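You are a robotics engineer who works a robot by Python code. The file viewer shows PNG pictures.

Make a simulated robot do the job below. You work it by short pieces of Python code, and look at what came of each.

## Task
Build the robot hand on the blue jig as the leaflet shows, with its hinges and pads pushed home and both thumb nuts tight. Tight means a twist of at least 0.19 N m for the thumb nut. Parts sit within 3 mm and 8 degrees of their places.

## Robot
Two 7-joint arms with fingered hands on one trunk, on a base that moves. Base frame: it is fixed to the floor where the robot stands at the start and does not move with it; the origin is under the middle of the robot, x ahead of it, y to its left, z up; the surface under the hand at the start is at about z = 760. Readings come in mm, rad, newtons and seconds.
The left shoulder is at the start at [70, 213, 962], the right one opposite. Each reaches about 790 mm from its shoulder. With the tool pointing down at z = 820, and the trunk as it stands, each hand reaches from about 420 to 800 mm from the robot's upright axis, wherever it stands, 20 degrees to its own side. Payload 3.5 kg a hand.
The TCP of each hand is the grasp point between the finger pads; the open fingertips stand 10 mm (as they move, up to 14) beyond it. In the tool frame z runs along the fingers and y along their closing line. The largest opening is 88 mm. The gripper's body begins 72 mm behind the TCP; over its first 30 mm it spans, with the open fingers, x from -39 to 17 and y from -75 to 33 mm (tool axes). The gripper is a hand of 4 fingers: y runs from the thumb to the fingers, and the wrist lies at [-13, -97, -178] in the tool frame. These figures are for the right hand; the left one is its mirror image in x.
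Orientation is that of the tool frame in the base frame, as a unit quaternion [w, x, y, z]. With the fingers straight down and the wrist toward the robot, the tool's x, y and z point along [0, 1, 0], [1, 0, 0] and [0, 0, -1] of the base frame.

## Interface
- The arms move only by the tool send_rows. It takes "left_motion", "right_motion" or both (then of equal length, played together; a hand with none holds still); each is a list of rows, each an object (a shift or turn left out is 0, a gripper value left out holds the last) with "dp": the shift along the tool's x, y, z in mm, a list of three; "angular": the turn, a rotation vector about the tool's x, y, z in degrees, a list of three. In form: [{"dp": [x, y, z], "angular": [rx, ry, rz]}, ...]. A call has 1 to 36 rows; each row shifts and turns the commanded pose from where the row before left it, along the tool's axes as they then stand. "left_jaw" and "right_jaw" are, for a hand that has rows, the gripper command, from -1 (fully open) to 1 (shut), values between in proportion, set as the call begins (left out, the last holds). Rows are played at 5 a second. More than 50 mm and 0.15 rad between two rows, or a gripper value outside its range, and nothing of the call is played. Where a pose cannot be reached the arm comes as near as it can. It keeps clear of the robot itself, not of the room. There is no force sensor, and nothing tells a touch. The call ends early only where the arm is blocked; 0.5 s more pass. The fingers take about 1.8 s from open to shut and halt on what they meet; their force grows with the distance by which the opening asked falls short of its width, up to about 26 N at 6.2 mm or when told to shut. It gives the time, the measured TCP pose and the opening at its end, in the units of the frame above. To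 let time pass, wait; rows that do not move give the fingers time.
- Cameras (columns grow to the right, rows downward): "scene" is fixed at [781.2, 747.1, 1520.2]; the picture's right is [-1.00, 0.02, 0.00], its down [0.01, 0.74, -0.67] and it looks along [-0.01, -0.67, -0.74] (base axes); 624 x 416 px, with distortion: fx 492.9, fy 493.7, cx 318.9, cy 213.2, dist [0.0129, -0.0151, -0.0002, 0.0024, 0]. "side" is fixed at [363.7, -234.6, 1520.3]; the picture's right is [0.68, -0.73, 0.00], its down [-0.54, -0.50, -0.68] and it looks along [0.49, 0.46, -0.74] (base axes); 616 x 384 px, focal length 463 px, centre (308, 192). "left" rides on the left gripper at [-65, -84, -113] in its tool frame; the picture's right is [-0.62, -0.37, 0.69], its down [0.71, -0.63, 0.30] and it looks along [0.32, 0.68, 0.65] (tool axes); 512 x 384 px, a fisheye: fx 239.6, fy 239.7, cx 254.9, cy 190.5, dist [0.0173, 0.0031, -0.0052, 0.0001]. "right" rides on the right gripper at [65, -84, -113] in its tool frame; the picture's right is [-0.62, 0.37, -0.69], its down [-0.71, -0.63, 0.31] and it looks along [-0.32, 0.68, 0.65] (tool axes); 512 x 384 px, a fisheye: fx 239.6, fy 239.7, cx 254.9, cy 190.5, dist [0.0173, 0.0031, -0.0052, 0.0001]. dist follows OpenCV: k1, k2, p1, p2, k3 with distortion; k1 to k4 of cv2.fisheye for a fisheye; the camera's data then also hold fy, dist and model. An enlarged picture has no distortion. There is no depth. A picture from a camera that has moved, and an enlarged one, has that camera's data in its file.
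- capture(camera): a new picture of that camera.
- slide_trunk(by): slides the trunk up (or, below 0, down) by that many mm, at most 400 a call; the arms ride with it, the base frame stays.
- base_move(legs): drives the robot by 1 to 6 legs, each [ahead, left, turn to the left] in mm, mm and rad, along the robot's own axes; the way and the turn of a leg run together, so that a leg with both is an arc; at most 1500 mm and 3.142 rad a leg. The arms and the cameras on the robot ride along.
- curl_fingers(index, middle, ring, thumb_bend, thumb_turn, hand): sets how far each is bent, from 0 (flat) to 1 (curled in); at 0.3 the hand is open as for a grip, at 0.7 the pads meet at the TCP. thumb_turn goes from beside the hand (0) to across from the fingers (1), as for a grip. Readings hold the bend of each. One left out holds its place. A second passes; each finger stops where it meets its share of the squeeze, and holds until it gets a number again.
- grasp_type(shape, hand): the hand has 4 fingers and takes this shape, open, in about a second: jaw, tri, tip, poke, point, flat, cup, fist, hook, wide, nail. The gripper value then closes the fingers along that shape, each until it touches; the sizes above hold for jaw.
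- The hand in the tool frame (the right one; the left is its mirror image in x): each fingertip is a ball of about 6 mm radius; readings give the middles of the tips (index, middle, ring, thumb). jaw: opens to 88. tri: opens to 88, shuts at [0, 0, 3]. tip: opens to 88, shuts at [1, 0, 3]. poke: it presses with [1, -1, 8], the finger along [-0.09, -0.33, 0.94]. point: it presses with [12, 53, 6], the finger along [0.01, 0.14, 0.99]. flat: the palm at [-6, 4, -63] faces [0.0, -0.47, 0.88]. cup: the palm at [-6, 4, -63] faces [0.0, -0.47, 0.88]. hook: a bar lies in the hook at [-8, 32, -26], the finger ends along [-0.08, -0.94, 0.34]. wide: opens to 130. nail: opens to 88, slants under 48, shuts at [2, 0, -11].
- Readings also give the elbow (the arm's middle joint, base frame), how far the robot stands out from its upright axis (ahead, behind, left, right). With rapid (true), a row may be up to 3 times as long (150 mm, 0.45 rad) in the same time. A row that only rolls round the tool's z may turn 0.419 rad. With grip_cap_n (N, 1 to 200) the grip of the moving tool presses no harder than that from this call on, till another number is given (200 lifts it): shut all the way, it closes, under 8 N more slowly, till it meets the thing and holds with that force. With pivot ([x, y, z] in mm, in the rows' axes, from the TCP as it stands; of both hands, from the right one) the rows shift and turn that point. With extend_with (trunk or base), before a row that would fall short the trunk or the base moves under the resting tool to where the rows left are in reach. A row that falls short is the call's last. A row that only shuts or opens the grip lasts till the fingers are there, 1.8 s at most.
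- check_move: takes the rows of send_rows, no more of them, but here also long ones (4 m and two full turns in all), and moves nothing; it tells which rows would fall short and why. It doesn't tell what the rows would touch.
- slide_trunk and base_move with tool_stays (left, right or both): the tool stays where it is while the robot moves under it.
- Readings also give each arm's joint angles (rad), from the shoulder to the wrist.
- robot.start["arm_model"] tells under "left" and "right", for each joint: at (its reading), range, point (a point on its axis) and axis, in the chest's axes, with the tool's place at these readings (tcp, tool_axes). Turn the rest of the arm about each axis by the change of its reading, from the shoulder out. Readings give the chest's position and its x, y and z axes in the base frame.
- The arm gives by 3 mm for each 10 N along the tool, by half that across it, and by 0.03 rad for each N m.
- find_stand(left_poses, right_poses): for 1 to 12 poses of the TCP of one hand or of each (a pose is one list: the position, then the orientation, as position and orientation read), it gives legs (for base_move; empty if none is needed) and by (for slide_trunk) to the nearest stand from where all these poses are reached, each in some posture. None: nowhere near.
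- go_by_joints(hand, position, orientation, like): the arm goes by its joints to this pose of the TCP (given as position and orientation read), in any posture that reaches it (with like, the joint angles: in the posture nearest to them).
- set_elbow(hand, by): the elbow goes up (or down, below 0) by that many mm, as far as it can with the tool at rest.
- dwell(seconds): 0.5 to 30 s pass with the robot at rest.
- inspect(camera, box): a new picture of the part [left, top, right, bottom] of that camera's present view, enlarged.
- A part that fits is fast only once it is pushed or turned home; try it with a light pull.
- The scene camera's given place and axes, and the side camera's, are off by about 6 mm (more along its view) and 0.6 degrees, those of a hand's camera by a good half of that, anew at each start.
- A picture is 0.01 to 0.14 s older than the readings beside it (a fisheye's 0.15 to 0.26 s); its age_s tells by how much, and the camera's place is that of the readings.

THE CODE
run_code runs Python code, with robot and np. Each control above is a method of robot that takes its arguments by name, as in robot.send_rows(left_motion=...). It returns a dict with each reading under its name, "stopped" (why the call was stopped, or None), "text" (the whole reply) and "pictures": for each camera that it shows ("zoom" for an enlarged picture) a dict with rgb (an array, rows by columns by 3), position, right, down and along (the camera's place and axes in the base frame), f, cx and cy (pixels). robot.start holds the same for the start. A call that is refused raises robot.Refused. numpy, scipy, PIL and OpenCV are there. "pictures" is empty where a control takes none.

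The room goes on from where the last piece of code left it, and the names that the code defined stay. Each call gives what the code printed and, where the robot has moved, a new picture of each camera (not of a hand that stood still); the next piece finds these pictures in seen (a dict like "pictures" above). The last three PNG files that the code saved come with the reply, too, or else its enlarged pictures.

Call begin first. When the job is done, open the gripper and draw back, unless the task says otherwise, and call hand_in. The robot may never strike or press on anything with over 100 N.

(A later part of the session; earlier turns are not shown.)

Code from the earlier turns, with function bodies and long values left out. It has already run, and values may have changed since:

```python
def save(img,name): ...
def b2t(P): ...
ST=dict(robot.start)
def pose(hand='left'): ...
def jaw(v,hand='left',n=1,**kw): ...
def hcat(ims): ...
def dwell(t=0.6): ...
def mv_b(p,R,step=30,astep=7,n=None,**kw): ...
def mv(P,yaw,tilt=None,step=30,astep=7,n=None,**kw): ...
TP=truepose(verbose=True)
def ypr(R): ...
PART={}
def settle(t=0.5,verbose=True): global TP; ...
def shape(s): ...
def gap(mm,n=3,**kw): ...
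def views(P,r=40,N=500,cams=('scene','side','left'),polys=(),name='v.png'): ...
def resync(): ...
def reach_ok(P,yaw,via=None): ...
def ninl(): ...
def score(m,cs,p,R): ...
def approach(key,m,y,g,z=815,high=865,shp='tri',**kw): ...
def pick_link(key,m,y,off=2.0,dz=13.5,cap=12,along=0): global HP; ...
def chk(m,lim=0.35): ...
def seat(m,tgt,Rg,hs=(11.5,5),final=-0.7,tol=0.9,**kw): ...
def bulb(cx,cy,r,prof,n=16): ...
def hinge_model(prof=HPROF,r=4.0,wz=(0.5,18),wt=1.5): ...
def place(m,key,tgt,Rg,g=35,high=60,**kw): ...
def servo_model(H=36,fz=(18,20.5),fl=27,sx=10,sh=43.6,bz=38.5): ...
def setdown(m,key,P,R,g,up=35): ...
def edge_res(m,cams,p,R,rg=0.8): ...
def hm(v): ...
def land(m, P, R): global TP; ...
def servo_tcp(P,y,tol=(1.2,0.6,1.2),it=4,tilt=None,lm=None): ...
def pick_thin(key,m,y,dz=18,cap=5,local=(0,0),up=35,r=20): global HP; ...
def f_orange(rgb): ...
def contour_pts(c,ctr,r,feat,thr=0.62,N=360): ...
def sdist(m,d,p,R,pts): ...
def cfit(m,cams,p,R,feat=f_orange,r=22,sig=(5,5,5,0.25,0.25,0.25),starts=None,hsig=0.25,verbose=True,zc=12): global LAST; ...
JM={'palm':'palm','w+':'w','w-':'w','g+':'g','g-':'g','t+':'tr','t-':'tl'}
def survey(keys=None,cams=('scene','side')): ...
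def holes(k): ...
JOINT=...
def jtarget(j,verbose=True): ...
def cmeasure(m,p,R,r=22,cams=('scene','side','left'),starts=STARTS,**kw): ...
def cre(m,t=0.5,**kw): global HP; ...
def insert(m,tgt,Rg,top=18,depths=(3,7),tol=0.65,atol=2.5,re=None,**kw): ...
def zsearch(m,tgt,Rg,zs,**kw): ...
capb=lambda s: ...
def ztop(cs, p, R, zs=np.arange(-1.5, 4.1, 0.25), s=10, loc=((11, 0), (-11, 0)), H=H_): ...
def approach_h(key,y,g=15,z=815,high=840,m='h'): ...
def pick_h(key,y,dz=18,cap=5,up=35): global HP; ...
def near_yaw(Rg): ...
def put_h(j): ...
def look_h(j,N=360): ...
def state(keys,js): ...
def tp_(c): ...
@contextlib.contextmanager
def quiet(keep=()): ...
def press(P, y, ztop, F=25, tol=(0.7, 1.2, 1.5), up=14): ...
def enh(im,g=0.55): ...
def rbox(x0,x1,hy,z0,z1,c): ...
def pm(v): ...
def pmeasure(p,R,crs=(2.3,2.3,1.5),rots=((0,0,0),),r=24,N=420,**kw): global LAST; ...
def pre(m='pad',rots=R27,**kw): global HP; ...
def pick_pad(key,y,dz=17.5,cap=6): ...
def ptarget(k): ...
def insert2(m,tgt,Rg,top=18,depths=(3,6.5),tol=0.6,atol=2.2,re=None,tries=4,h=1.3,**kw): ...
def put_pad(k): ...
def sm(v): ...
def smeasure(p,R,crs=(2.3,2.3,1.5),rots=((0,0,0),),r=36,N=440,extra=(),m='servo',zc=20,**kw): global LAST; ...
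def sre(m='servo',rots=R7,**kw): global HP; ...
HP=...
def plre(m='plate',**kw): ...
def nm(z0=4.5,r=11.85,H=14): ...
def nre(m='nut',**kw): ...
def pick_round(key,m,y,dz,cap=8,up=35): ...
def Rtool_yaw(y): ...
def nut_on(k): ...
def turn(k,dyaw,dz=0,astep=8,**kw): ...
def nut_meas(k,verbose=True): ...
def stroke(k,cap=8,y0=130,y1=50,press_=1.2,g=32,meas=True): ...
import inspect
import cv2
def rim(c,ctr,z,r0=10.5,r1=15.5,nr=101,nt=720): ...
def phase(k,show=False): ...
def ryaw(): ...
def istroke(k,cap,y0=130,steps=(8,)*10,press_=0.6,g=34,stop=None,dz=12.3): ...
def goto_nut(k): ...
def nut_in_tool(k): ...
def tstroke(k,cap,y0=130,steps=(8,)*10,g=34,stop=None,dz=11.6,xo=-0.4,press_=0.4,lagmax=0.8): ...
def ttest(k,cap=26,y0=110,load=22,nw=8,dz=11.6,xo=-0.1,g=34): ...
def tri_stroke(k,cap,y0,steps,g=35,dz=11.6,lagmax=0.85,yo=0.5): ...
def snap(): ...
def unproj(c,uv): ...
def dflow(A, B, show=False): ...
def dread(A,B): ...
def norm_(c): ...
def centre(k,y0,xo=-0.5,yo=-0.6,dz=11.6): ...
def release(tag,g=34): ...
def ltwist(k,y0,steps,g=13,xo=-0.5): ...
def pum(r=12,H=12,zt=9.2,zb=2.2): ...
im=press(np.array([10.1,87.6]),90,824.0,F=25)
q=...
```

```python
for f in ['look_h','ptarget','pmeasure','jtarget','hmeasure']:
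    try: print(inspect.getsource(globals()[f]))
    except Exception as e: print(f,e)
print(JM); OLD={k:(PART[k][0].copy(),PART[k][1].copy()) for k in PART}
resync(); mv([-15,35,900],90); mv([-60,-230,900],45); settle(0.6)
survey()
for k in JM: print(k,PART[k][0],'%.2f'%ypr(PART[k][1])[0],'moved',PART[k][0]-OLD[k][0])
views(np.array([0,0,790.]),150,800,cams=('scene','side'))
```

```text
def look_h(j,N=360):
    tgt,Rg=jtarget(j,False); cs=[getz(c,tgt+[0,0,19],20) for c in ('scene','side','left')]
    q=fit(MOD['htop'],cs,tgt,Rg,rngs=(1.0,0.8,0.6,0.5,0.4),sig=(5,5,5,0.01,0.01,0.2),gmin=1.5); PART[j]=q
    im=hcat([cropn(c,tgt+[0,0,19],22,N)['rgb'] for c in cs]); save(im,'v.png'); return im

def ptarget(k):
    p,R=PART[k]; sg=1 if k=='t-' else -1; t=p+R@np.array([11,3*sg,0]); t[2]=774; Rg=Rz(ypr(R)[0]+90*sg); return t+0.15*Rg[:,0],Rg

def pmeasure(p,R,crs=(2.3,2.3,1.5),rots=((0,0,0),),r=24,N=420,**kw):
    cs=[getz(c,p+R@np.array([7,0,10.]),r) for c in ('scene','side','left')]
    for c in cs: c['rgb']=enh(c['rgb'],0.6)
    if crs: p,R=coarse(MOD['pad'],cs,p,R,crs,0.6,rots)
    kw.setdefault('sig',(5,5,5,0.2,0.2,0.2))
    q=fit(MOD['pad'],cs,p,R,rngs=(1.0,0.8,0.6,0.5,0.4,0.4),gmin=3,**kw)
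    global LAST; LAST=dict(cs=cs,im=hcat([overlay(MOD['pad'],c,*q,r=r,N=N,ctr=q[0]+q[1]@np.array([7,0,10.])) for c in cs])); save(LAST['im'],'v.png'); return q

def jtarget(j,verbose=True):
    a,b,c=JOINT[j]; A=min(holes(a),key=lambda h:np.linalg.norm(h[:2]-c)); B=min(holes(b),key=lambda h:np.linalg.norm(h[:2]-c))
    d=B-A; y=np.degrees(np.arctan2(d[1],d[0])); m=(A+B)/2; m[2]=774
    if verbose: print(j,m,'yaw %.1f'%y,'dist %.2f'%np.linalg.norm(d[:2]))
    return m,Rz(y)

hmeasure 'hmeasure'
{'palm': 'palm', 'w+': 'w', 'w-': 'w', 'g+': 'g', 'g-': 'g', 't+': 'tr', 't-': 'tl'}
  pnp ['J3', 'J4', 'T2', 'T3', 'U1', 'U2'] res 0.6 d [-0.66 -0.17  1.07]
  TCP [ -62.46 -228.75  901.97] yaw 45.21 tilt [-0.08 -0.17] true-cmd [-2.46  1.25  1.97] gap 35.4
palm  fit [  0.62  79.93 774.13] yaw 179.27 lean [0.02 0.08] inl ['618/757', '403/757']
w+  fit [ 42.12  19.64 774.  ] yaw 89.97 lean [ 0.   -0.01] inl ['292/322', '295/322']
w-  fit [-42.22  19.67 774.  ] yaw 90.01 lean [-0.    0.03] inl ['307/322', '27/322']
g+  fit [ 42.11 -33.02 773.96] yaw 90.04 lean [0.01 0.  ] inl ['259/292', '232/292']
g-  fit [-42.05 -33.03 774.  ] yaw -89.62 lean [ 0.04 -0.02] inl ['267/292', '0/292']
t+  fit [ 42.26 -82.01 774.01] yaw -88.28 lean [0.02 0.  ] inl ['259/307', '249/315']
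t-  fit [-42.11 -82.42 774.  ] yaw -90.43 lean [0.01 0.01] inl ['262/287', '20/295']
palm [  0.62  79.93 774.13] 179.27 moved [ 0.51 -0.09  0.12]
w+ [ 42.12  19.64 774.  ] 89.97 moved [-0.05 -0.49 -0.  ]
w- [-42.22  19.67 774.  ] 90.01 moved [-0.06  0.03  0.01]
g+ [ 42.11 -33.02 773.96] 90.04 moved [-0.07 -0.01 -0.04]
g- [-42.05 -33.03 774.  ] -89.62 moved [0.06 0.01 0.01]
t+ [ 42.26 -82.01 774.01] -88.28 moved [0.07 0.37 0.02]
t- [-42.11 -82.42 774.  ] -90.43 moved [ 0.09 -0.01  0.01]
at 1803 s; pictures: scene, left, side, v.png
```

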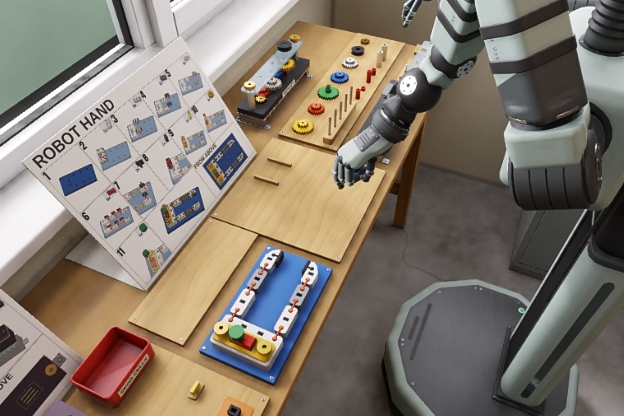

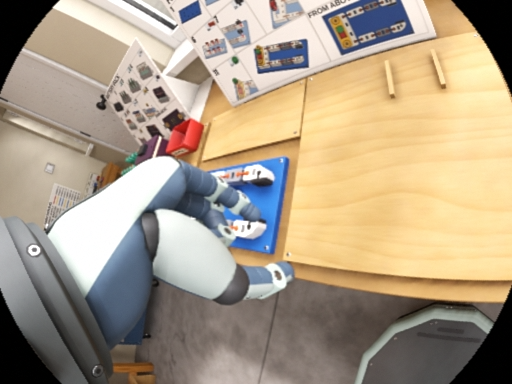

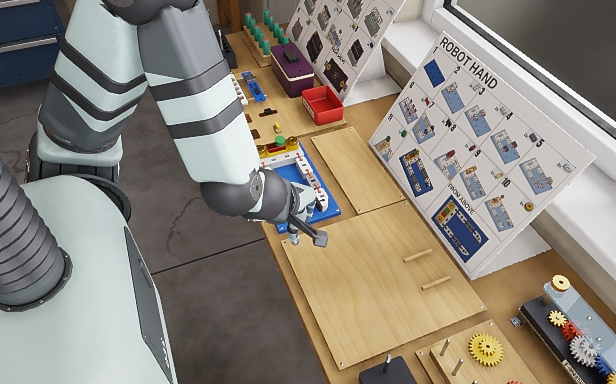

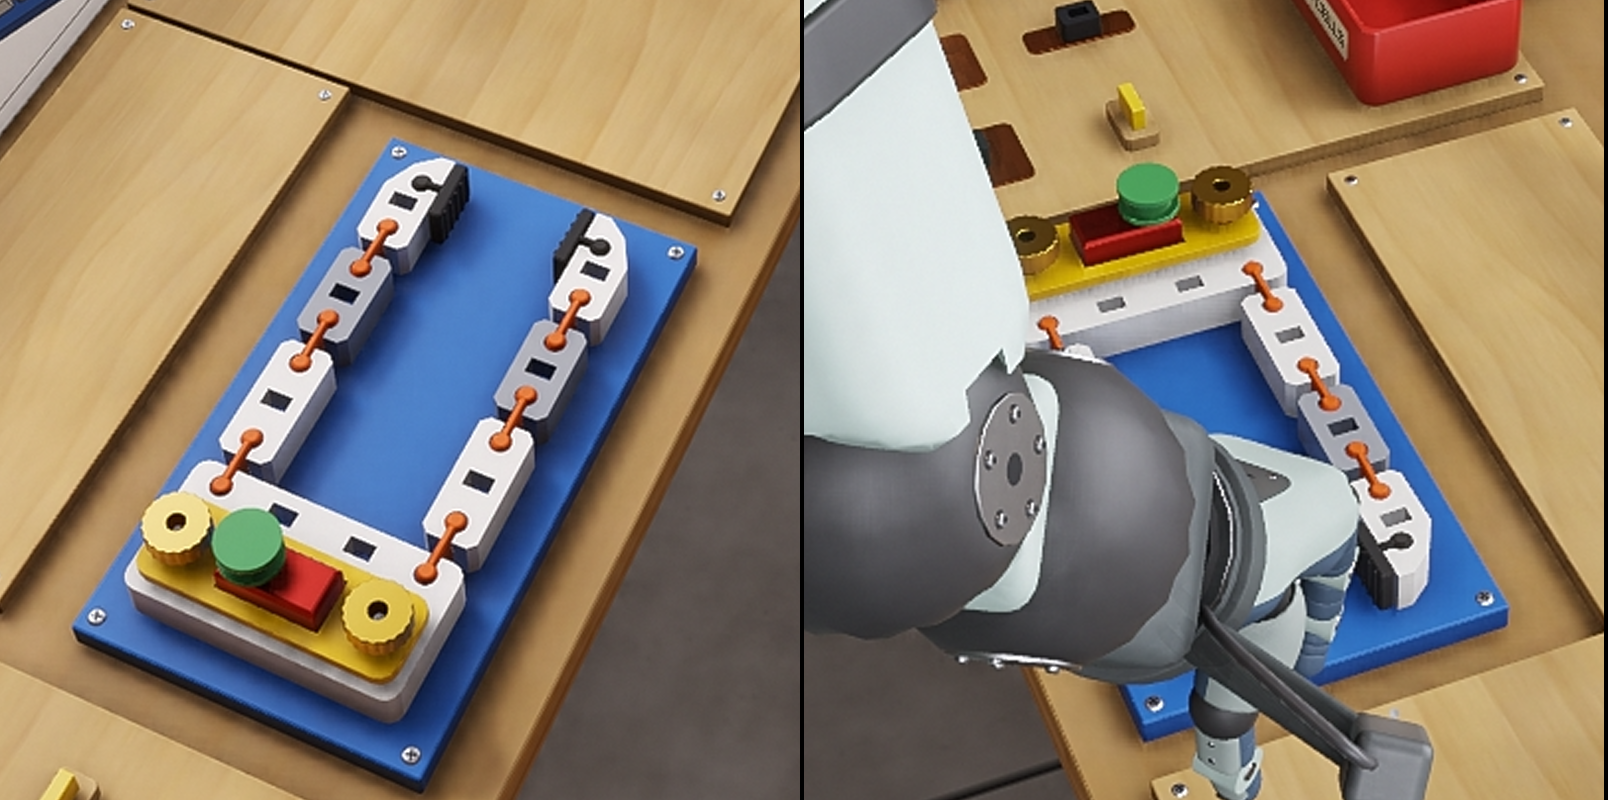

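```python
resync(); mv([-20,-100,900],45); mv([15,110,885],35); settle(0.6)
ims=[]
for j in JOINT:
    o=OLD.get(j); print(j,end=' '); ims.append(look_h(j,N=260)); t,Rg=jtarget(j,False); print('     off target',PART[j][0]-t,'vs before',(PART[j][0]-o[0]) if o else None)
save(np.vstack([np.hstack([np.array(ims[i]),np.array(ims[i+1])]) for i in (0,2,4)]),'v1.png')
ims=[]
for k,pk in (('t+','pad+'),('t-','pad-')):
    t,Rg=ptarget(k); q=pmeasure(t,Rg,crs=None); ims.append(np.array(LAST['im'])); print('    ',pk,'off target',q[0]-t,'vs before',q[0]-OLD[pk][0])
save(np.vstack(ims),'v.png')
```

```text
pnp ['J1'] res 0.1 d [-0.21  0.6   0.74]
  TCP [ 19.72 111.09 881.54] yaw 34.87 tilt [0.23 0.1 ] true-cmd [ 4.72  1.09 -3.46] gap 35.4
pw+   fit [ 42.05  48.69 773.81] yaw -89.83 lean [-0.06 -0.33] inl ['29/104', '58/108', '59/112']
     off target [-0.19  0.17 -0.19] vs before [ 0.2  -0.83 -0.16]
pw-   fit [-42.17  49.04 773.88] yaw -91.55 lean [-0.07  0.03] inl ['62/106', '50/106', '57/113']
     off target [-0.24 -0.02 -0.12] vs before [0.24 0.33 0.08]
wg+   fit [ 41.91  -9.14 773.65] yaw -89.64 lean [-0.03 -0.05] inl ['5/106', '60/106', '61/112']
     off target [-0.19  0.05 -0.35] vs before [-0.4  -0.3  -0.05]
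wg-   fit [-42.33  -9.28 773.98] yaw -87.79 lean [-0.08 -0.22] inl ['50/105', '67/104', '39/112']
     off target [-0.15 -0.1  -0.02] vs before None
gt+   fit [ 41.74 -56.94 773.67] yaw -90.96 lean [-0.05 -0.06] inl ['13/106', '64/104', '36/108']
     off target [-0.24  0.08 -0.33] vs before [-0.57  0.28 -0.29]
gt-   fit [-42.47 -57.27 774.18] yaw -90.17 lean [-0.1   0.02] inl ['58/104', '57/104', '6/109']
     off target [-0.49 -0.05  0.18] vs before [-0.59  0.34  0.12]
  fit [ 38.56 -93.45 774.29] yaw -178.12 lean [1.87 0.01] inl ['8/128', '83/127', '0/139']
     pad+ off target [-0.88 -0.34  0.29] vs before [-0.43 -0.43  0.34]
  fit [-39.03 -93.62 774.07] yaw -1.72 lean [-0.04  0.26] inl ['61/131', '59/130', '0/141']
     pad- off target [ 0.01 -0.18  0.07] vs before [-0.    0.03 -0.08]
Traceback (most recent call last):
  File "code155", line 9, in <module>
    save(np.vstack(ims),'v.png')
         ~~~~~~~~~^^^^^
ValueError: all the input array dimensions except for the concatenation axis must match exactly, but along dimension 1, the array at index 0 has size 1272 and the array at index 1 has size 1271
at 1808 s; pictures: scene, left, side, v1.png, v.png
```

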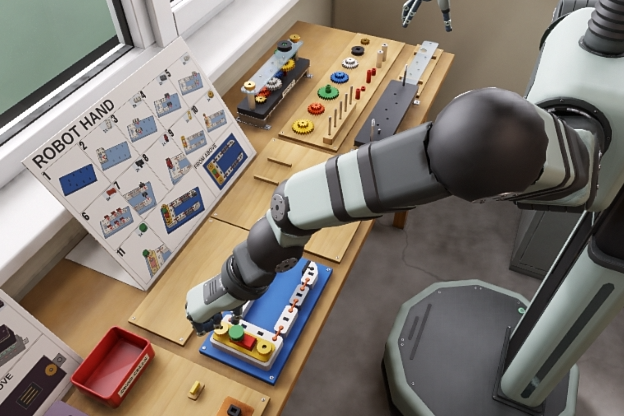

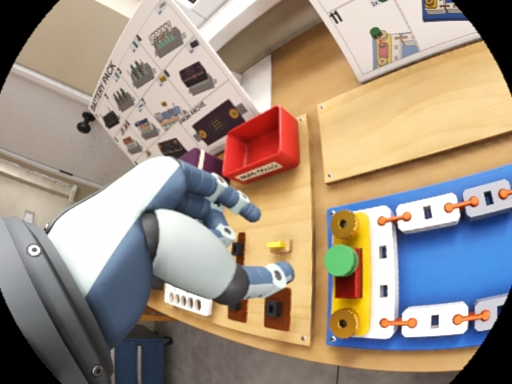

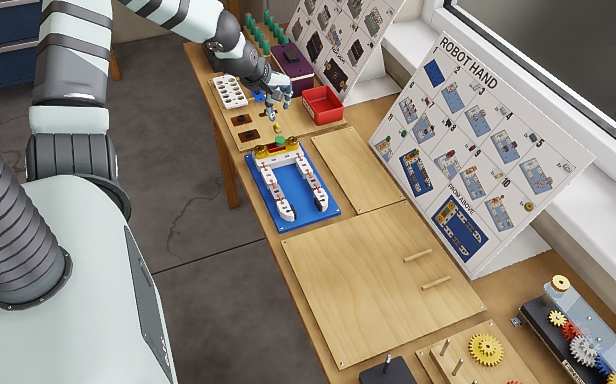

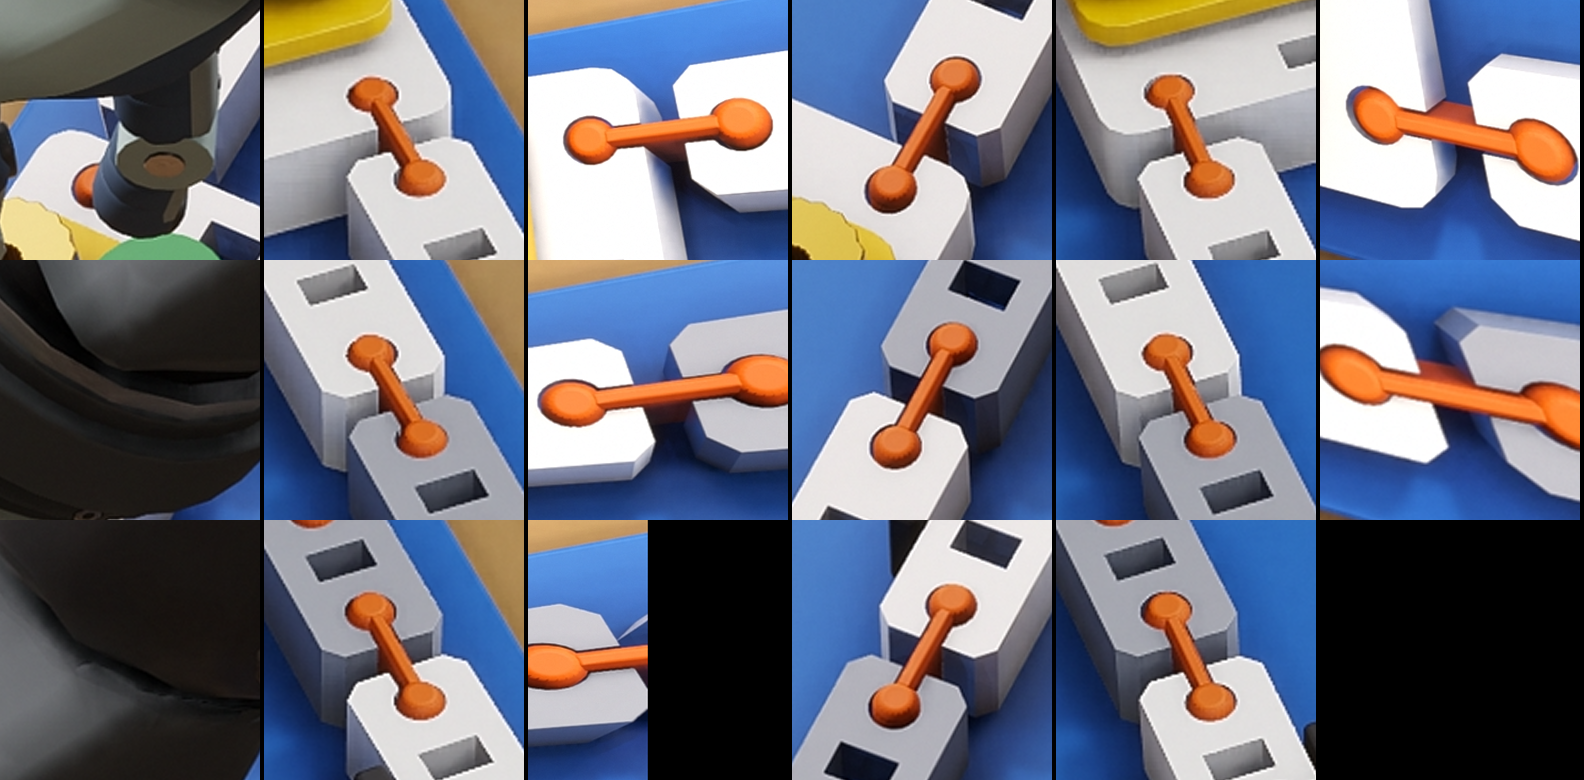

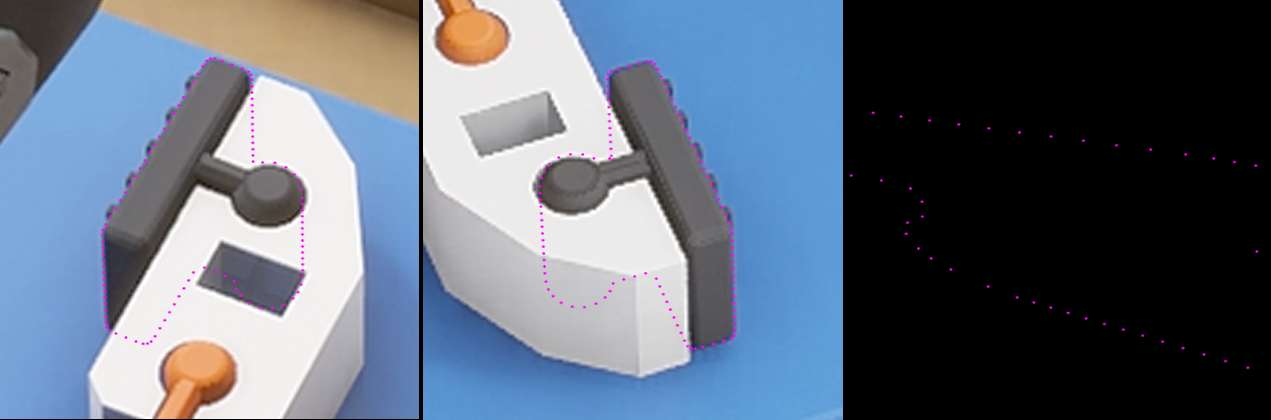

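```python
resync(); mv([15,110,950],35,step=20)
for P_,y_ in (([-150,130,960],20),([-120,160,960],30)):
    if reach_ok(np.array(P_,float),y_): mv(P_,y_); break
shape('jaw'); jaw(-1,n=2); dwell(1.0); print(b2t(pose()[0]),ST['left_finger_gap'],b2t(pose('right')[0]))
n1=robot.capture(camera='scene')['pictures']['scene']['rgb']; n2=robot.capture(camera='side')['pictures']['side']['rgb']
s1=robot.start['pictures']['scene']['rgb']; s2=robot.start['pictures']['side']['rgb']
save(cv2.resize(np.hstack([s1,n1]),None,fx=1.3,fy=1.3,interpolation=cv2.INTER_CUBIC),'v0.png'); save(cv2.resize(np.hstack([s2,n2]),None,fx=1.3,fy=1.3,interpolation=cv2.INTER_CUBIC),'v1.png')
im=views(np.array([0,0,790.]),150,800,cams=('scene','side'))
```

```text
[-152.4   131.99  961.9 ] 82.6 [ -51.72 -712.26  972.8 ]
at 1813 s; pictures: scene, left, side, v0.png, v1.png, v.png
```

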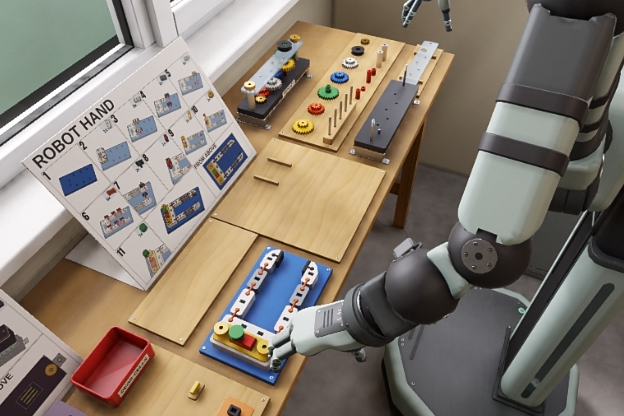

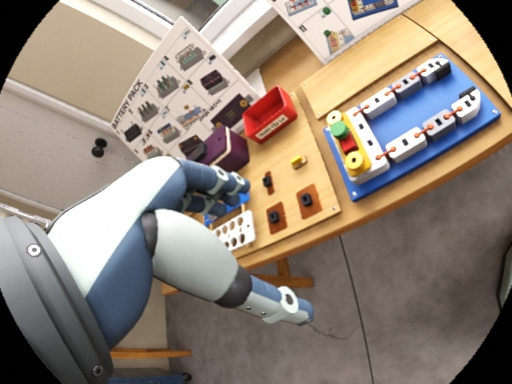

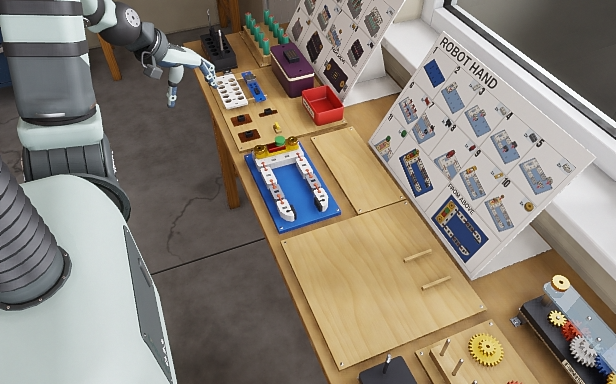

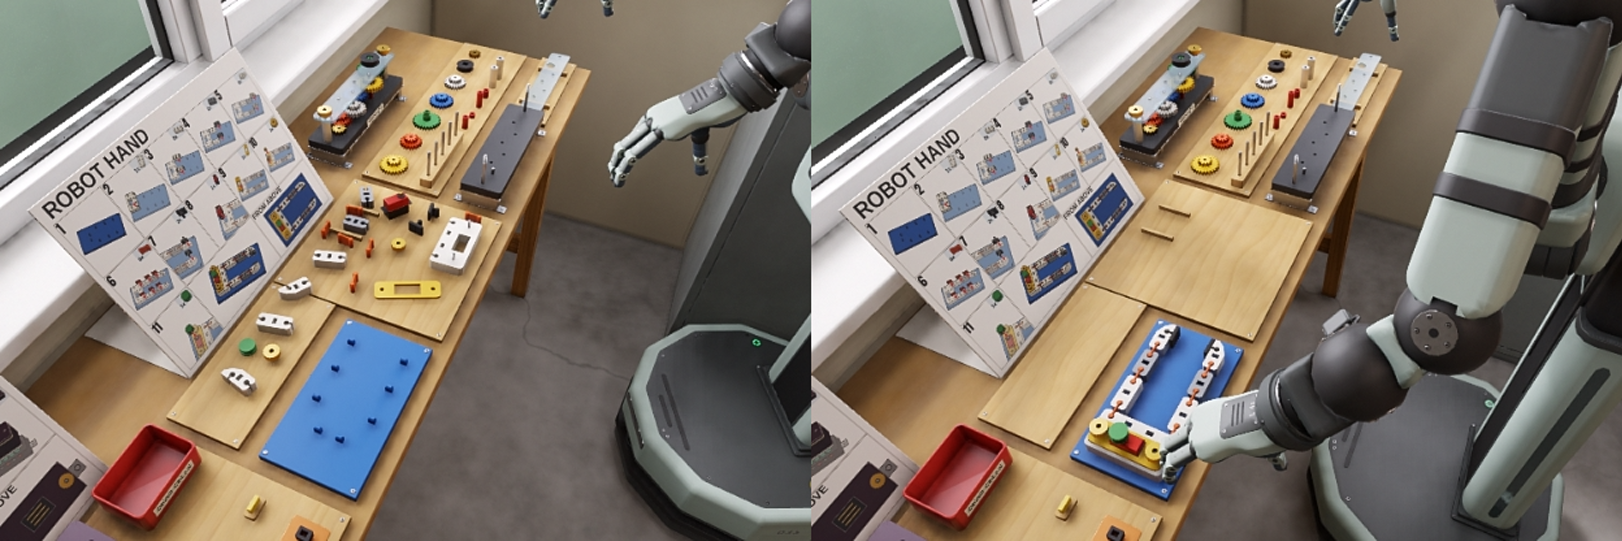

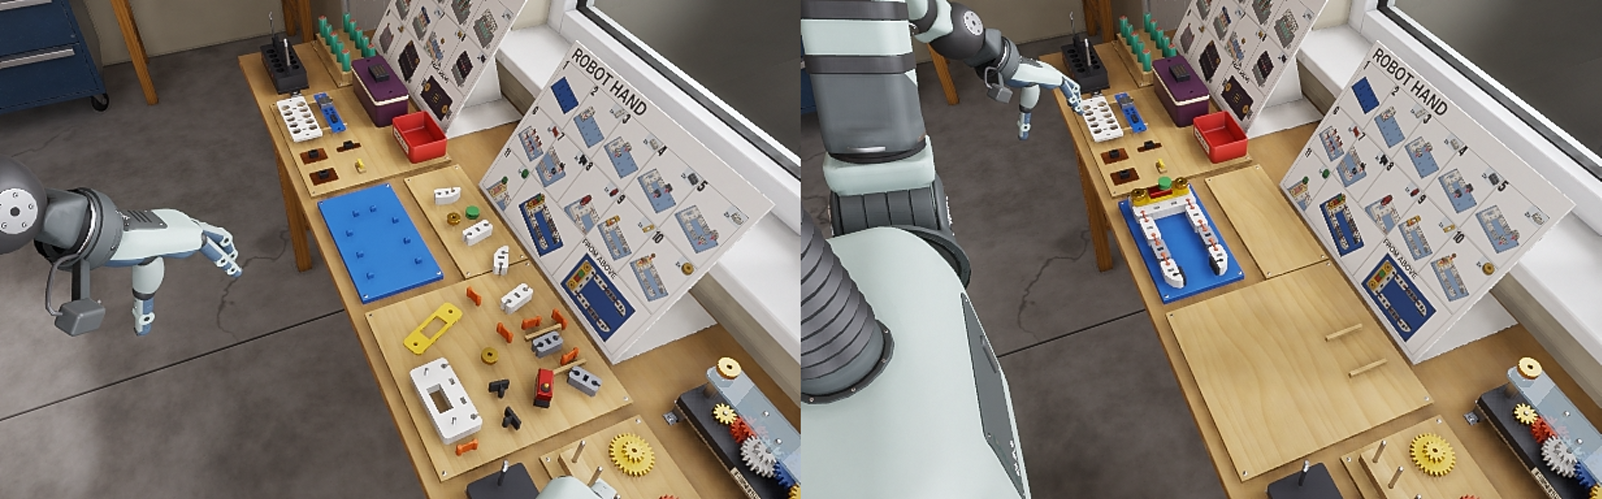

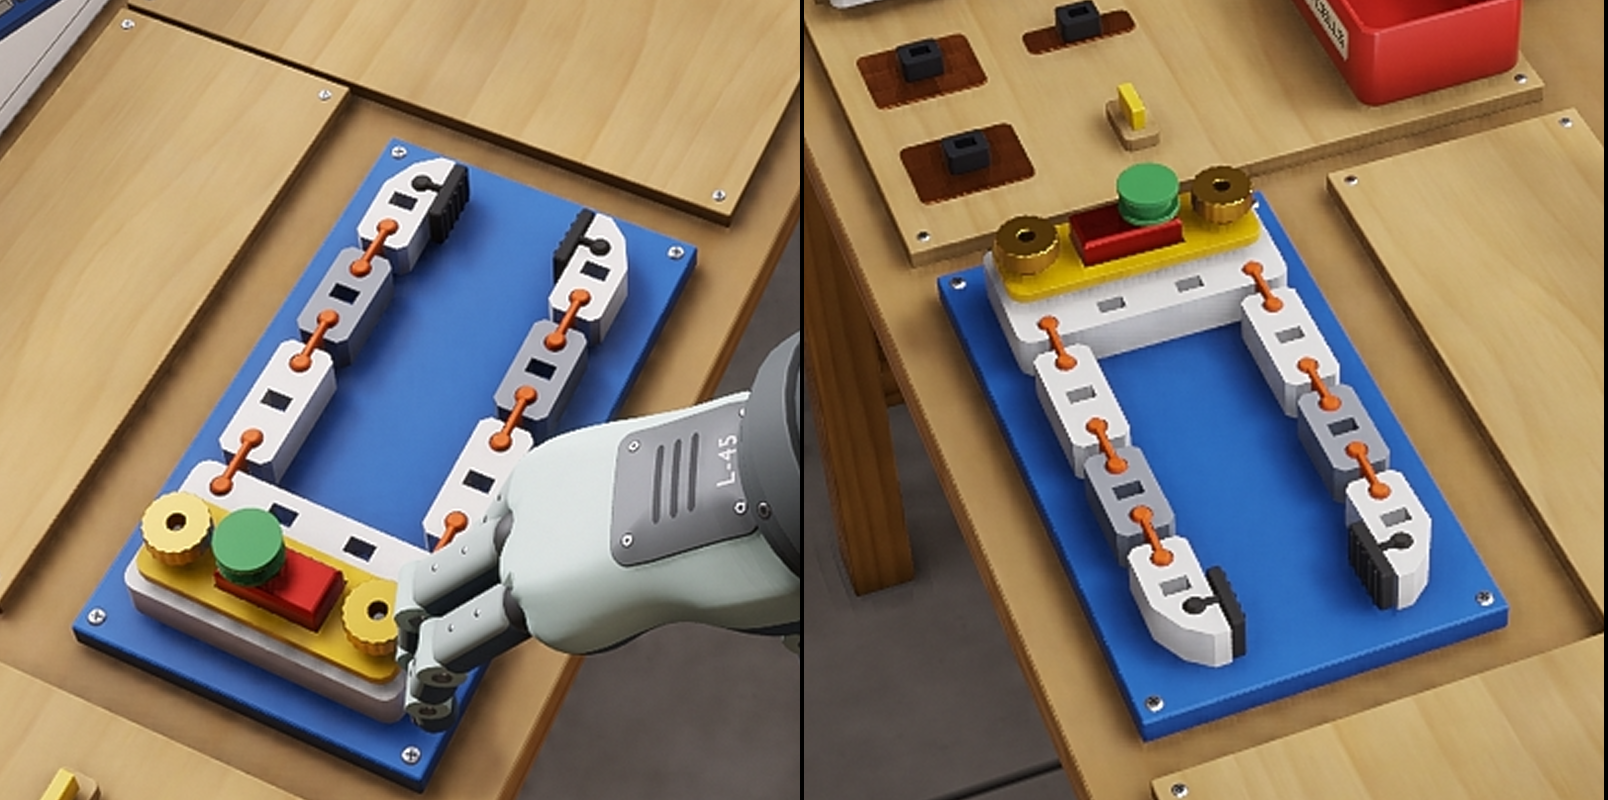

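Request:
hand_in()

```text
Handed in.
```

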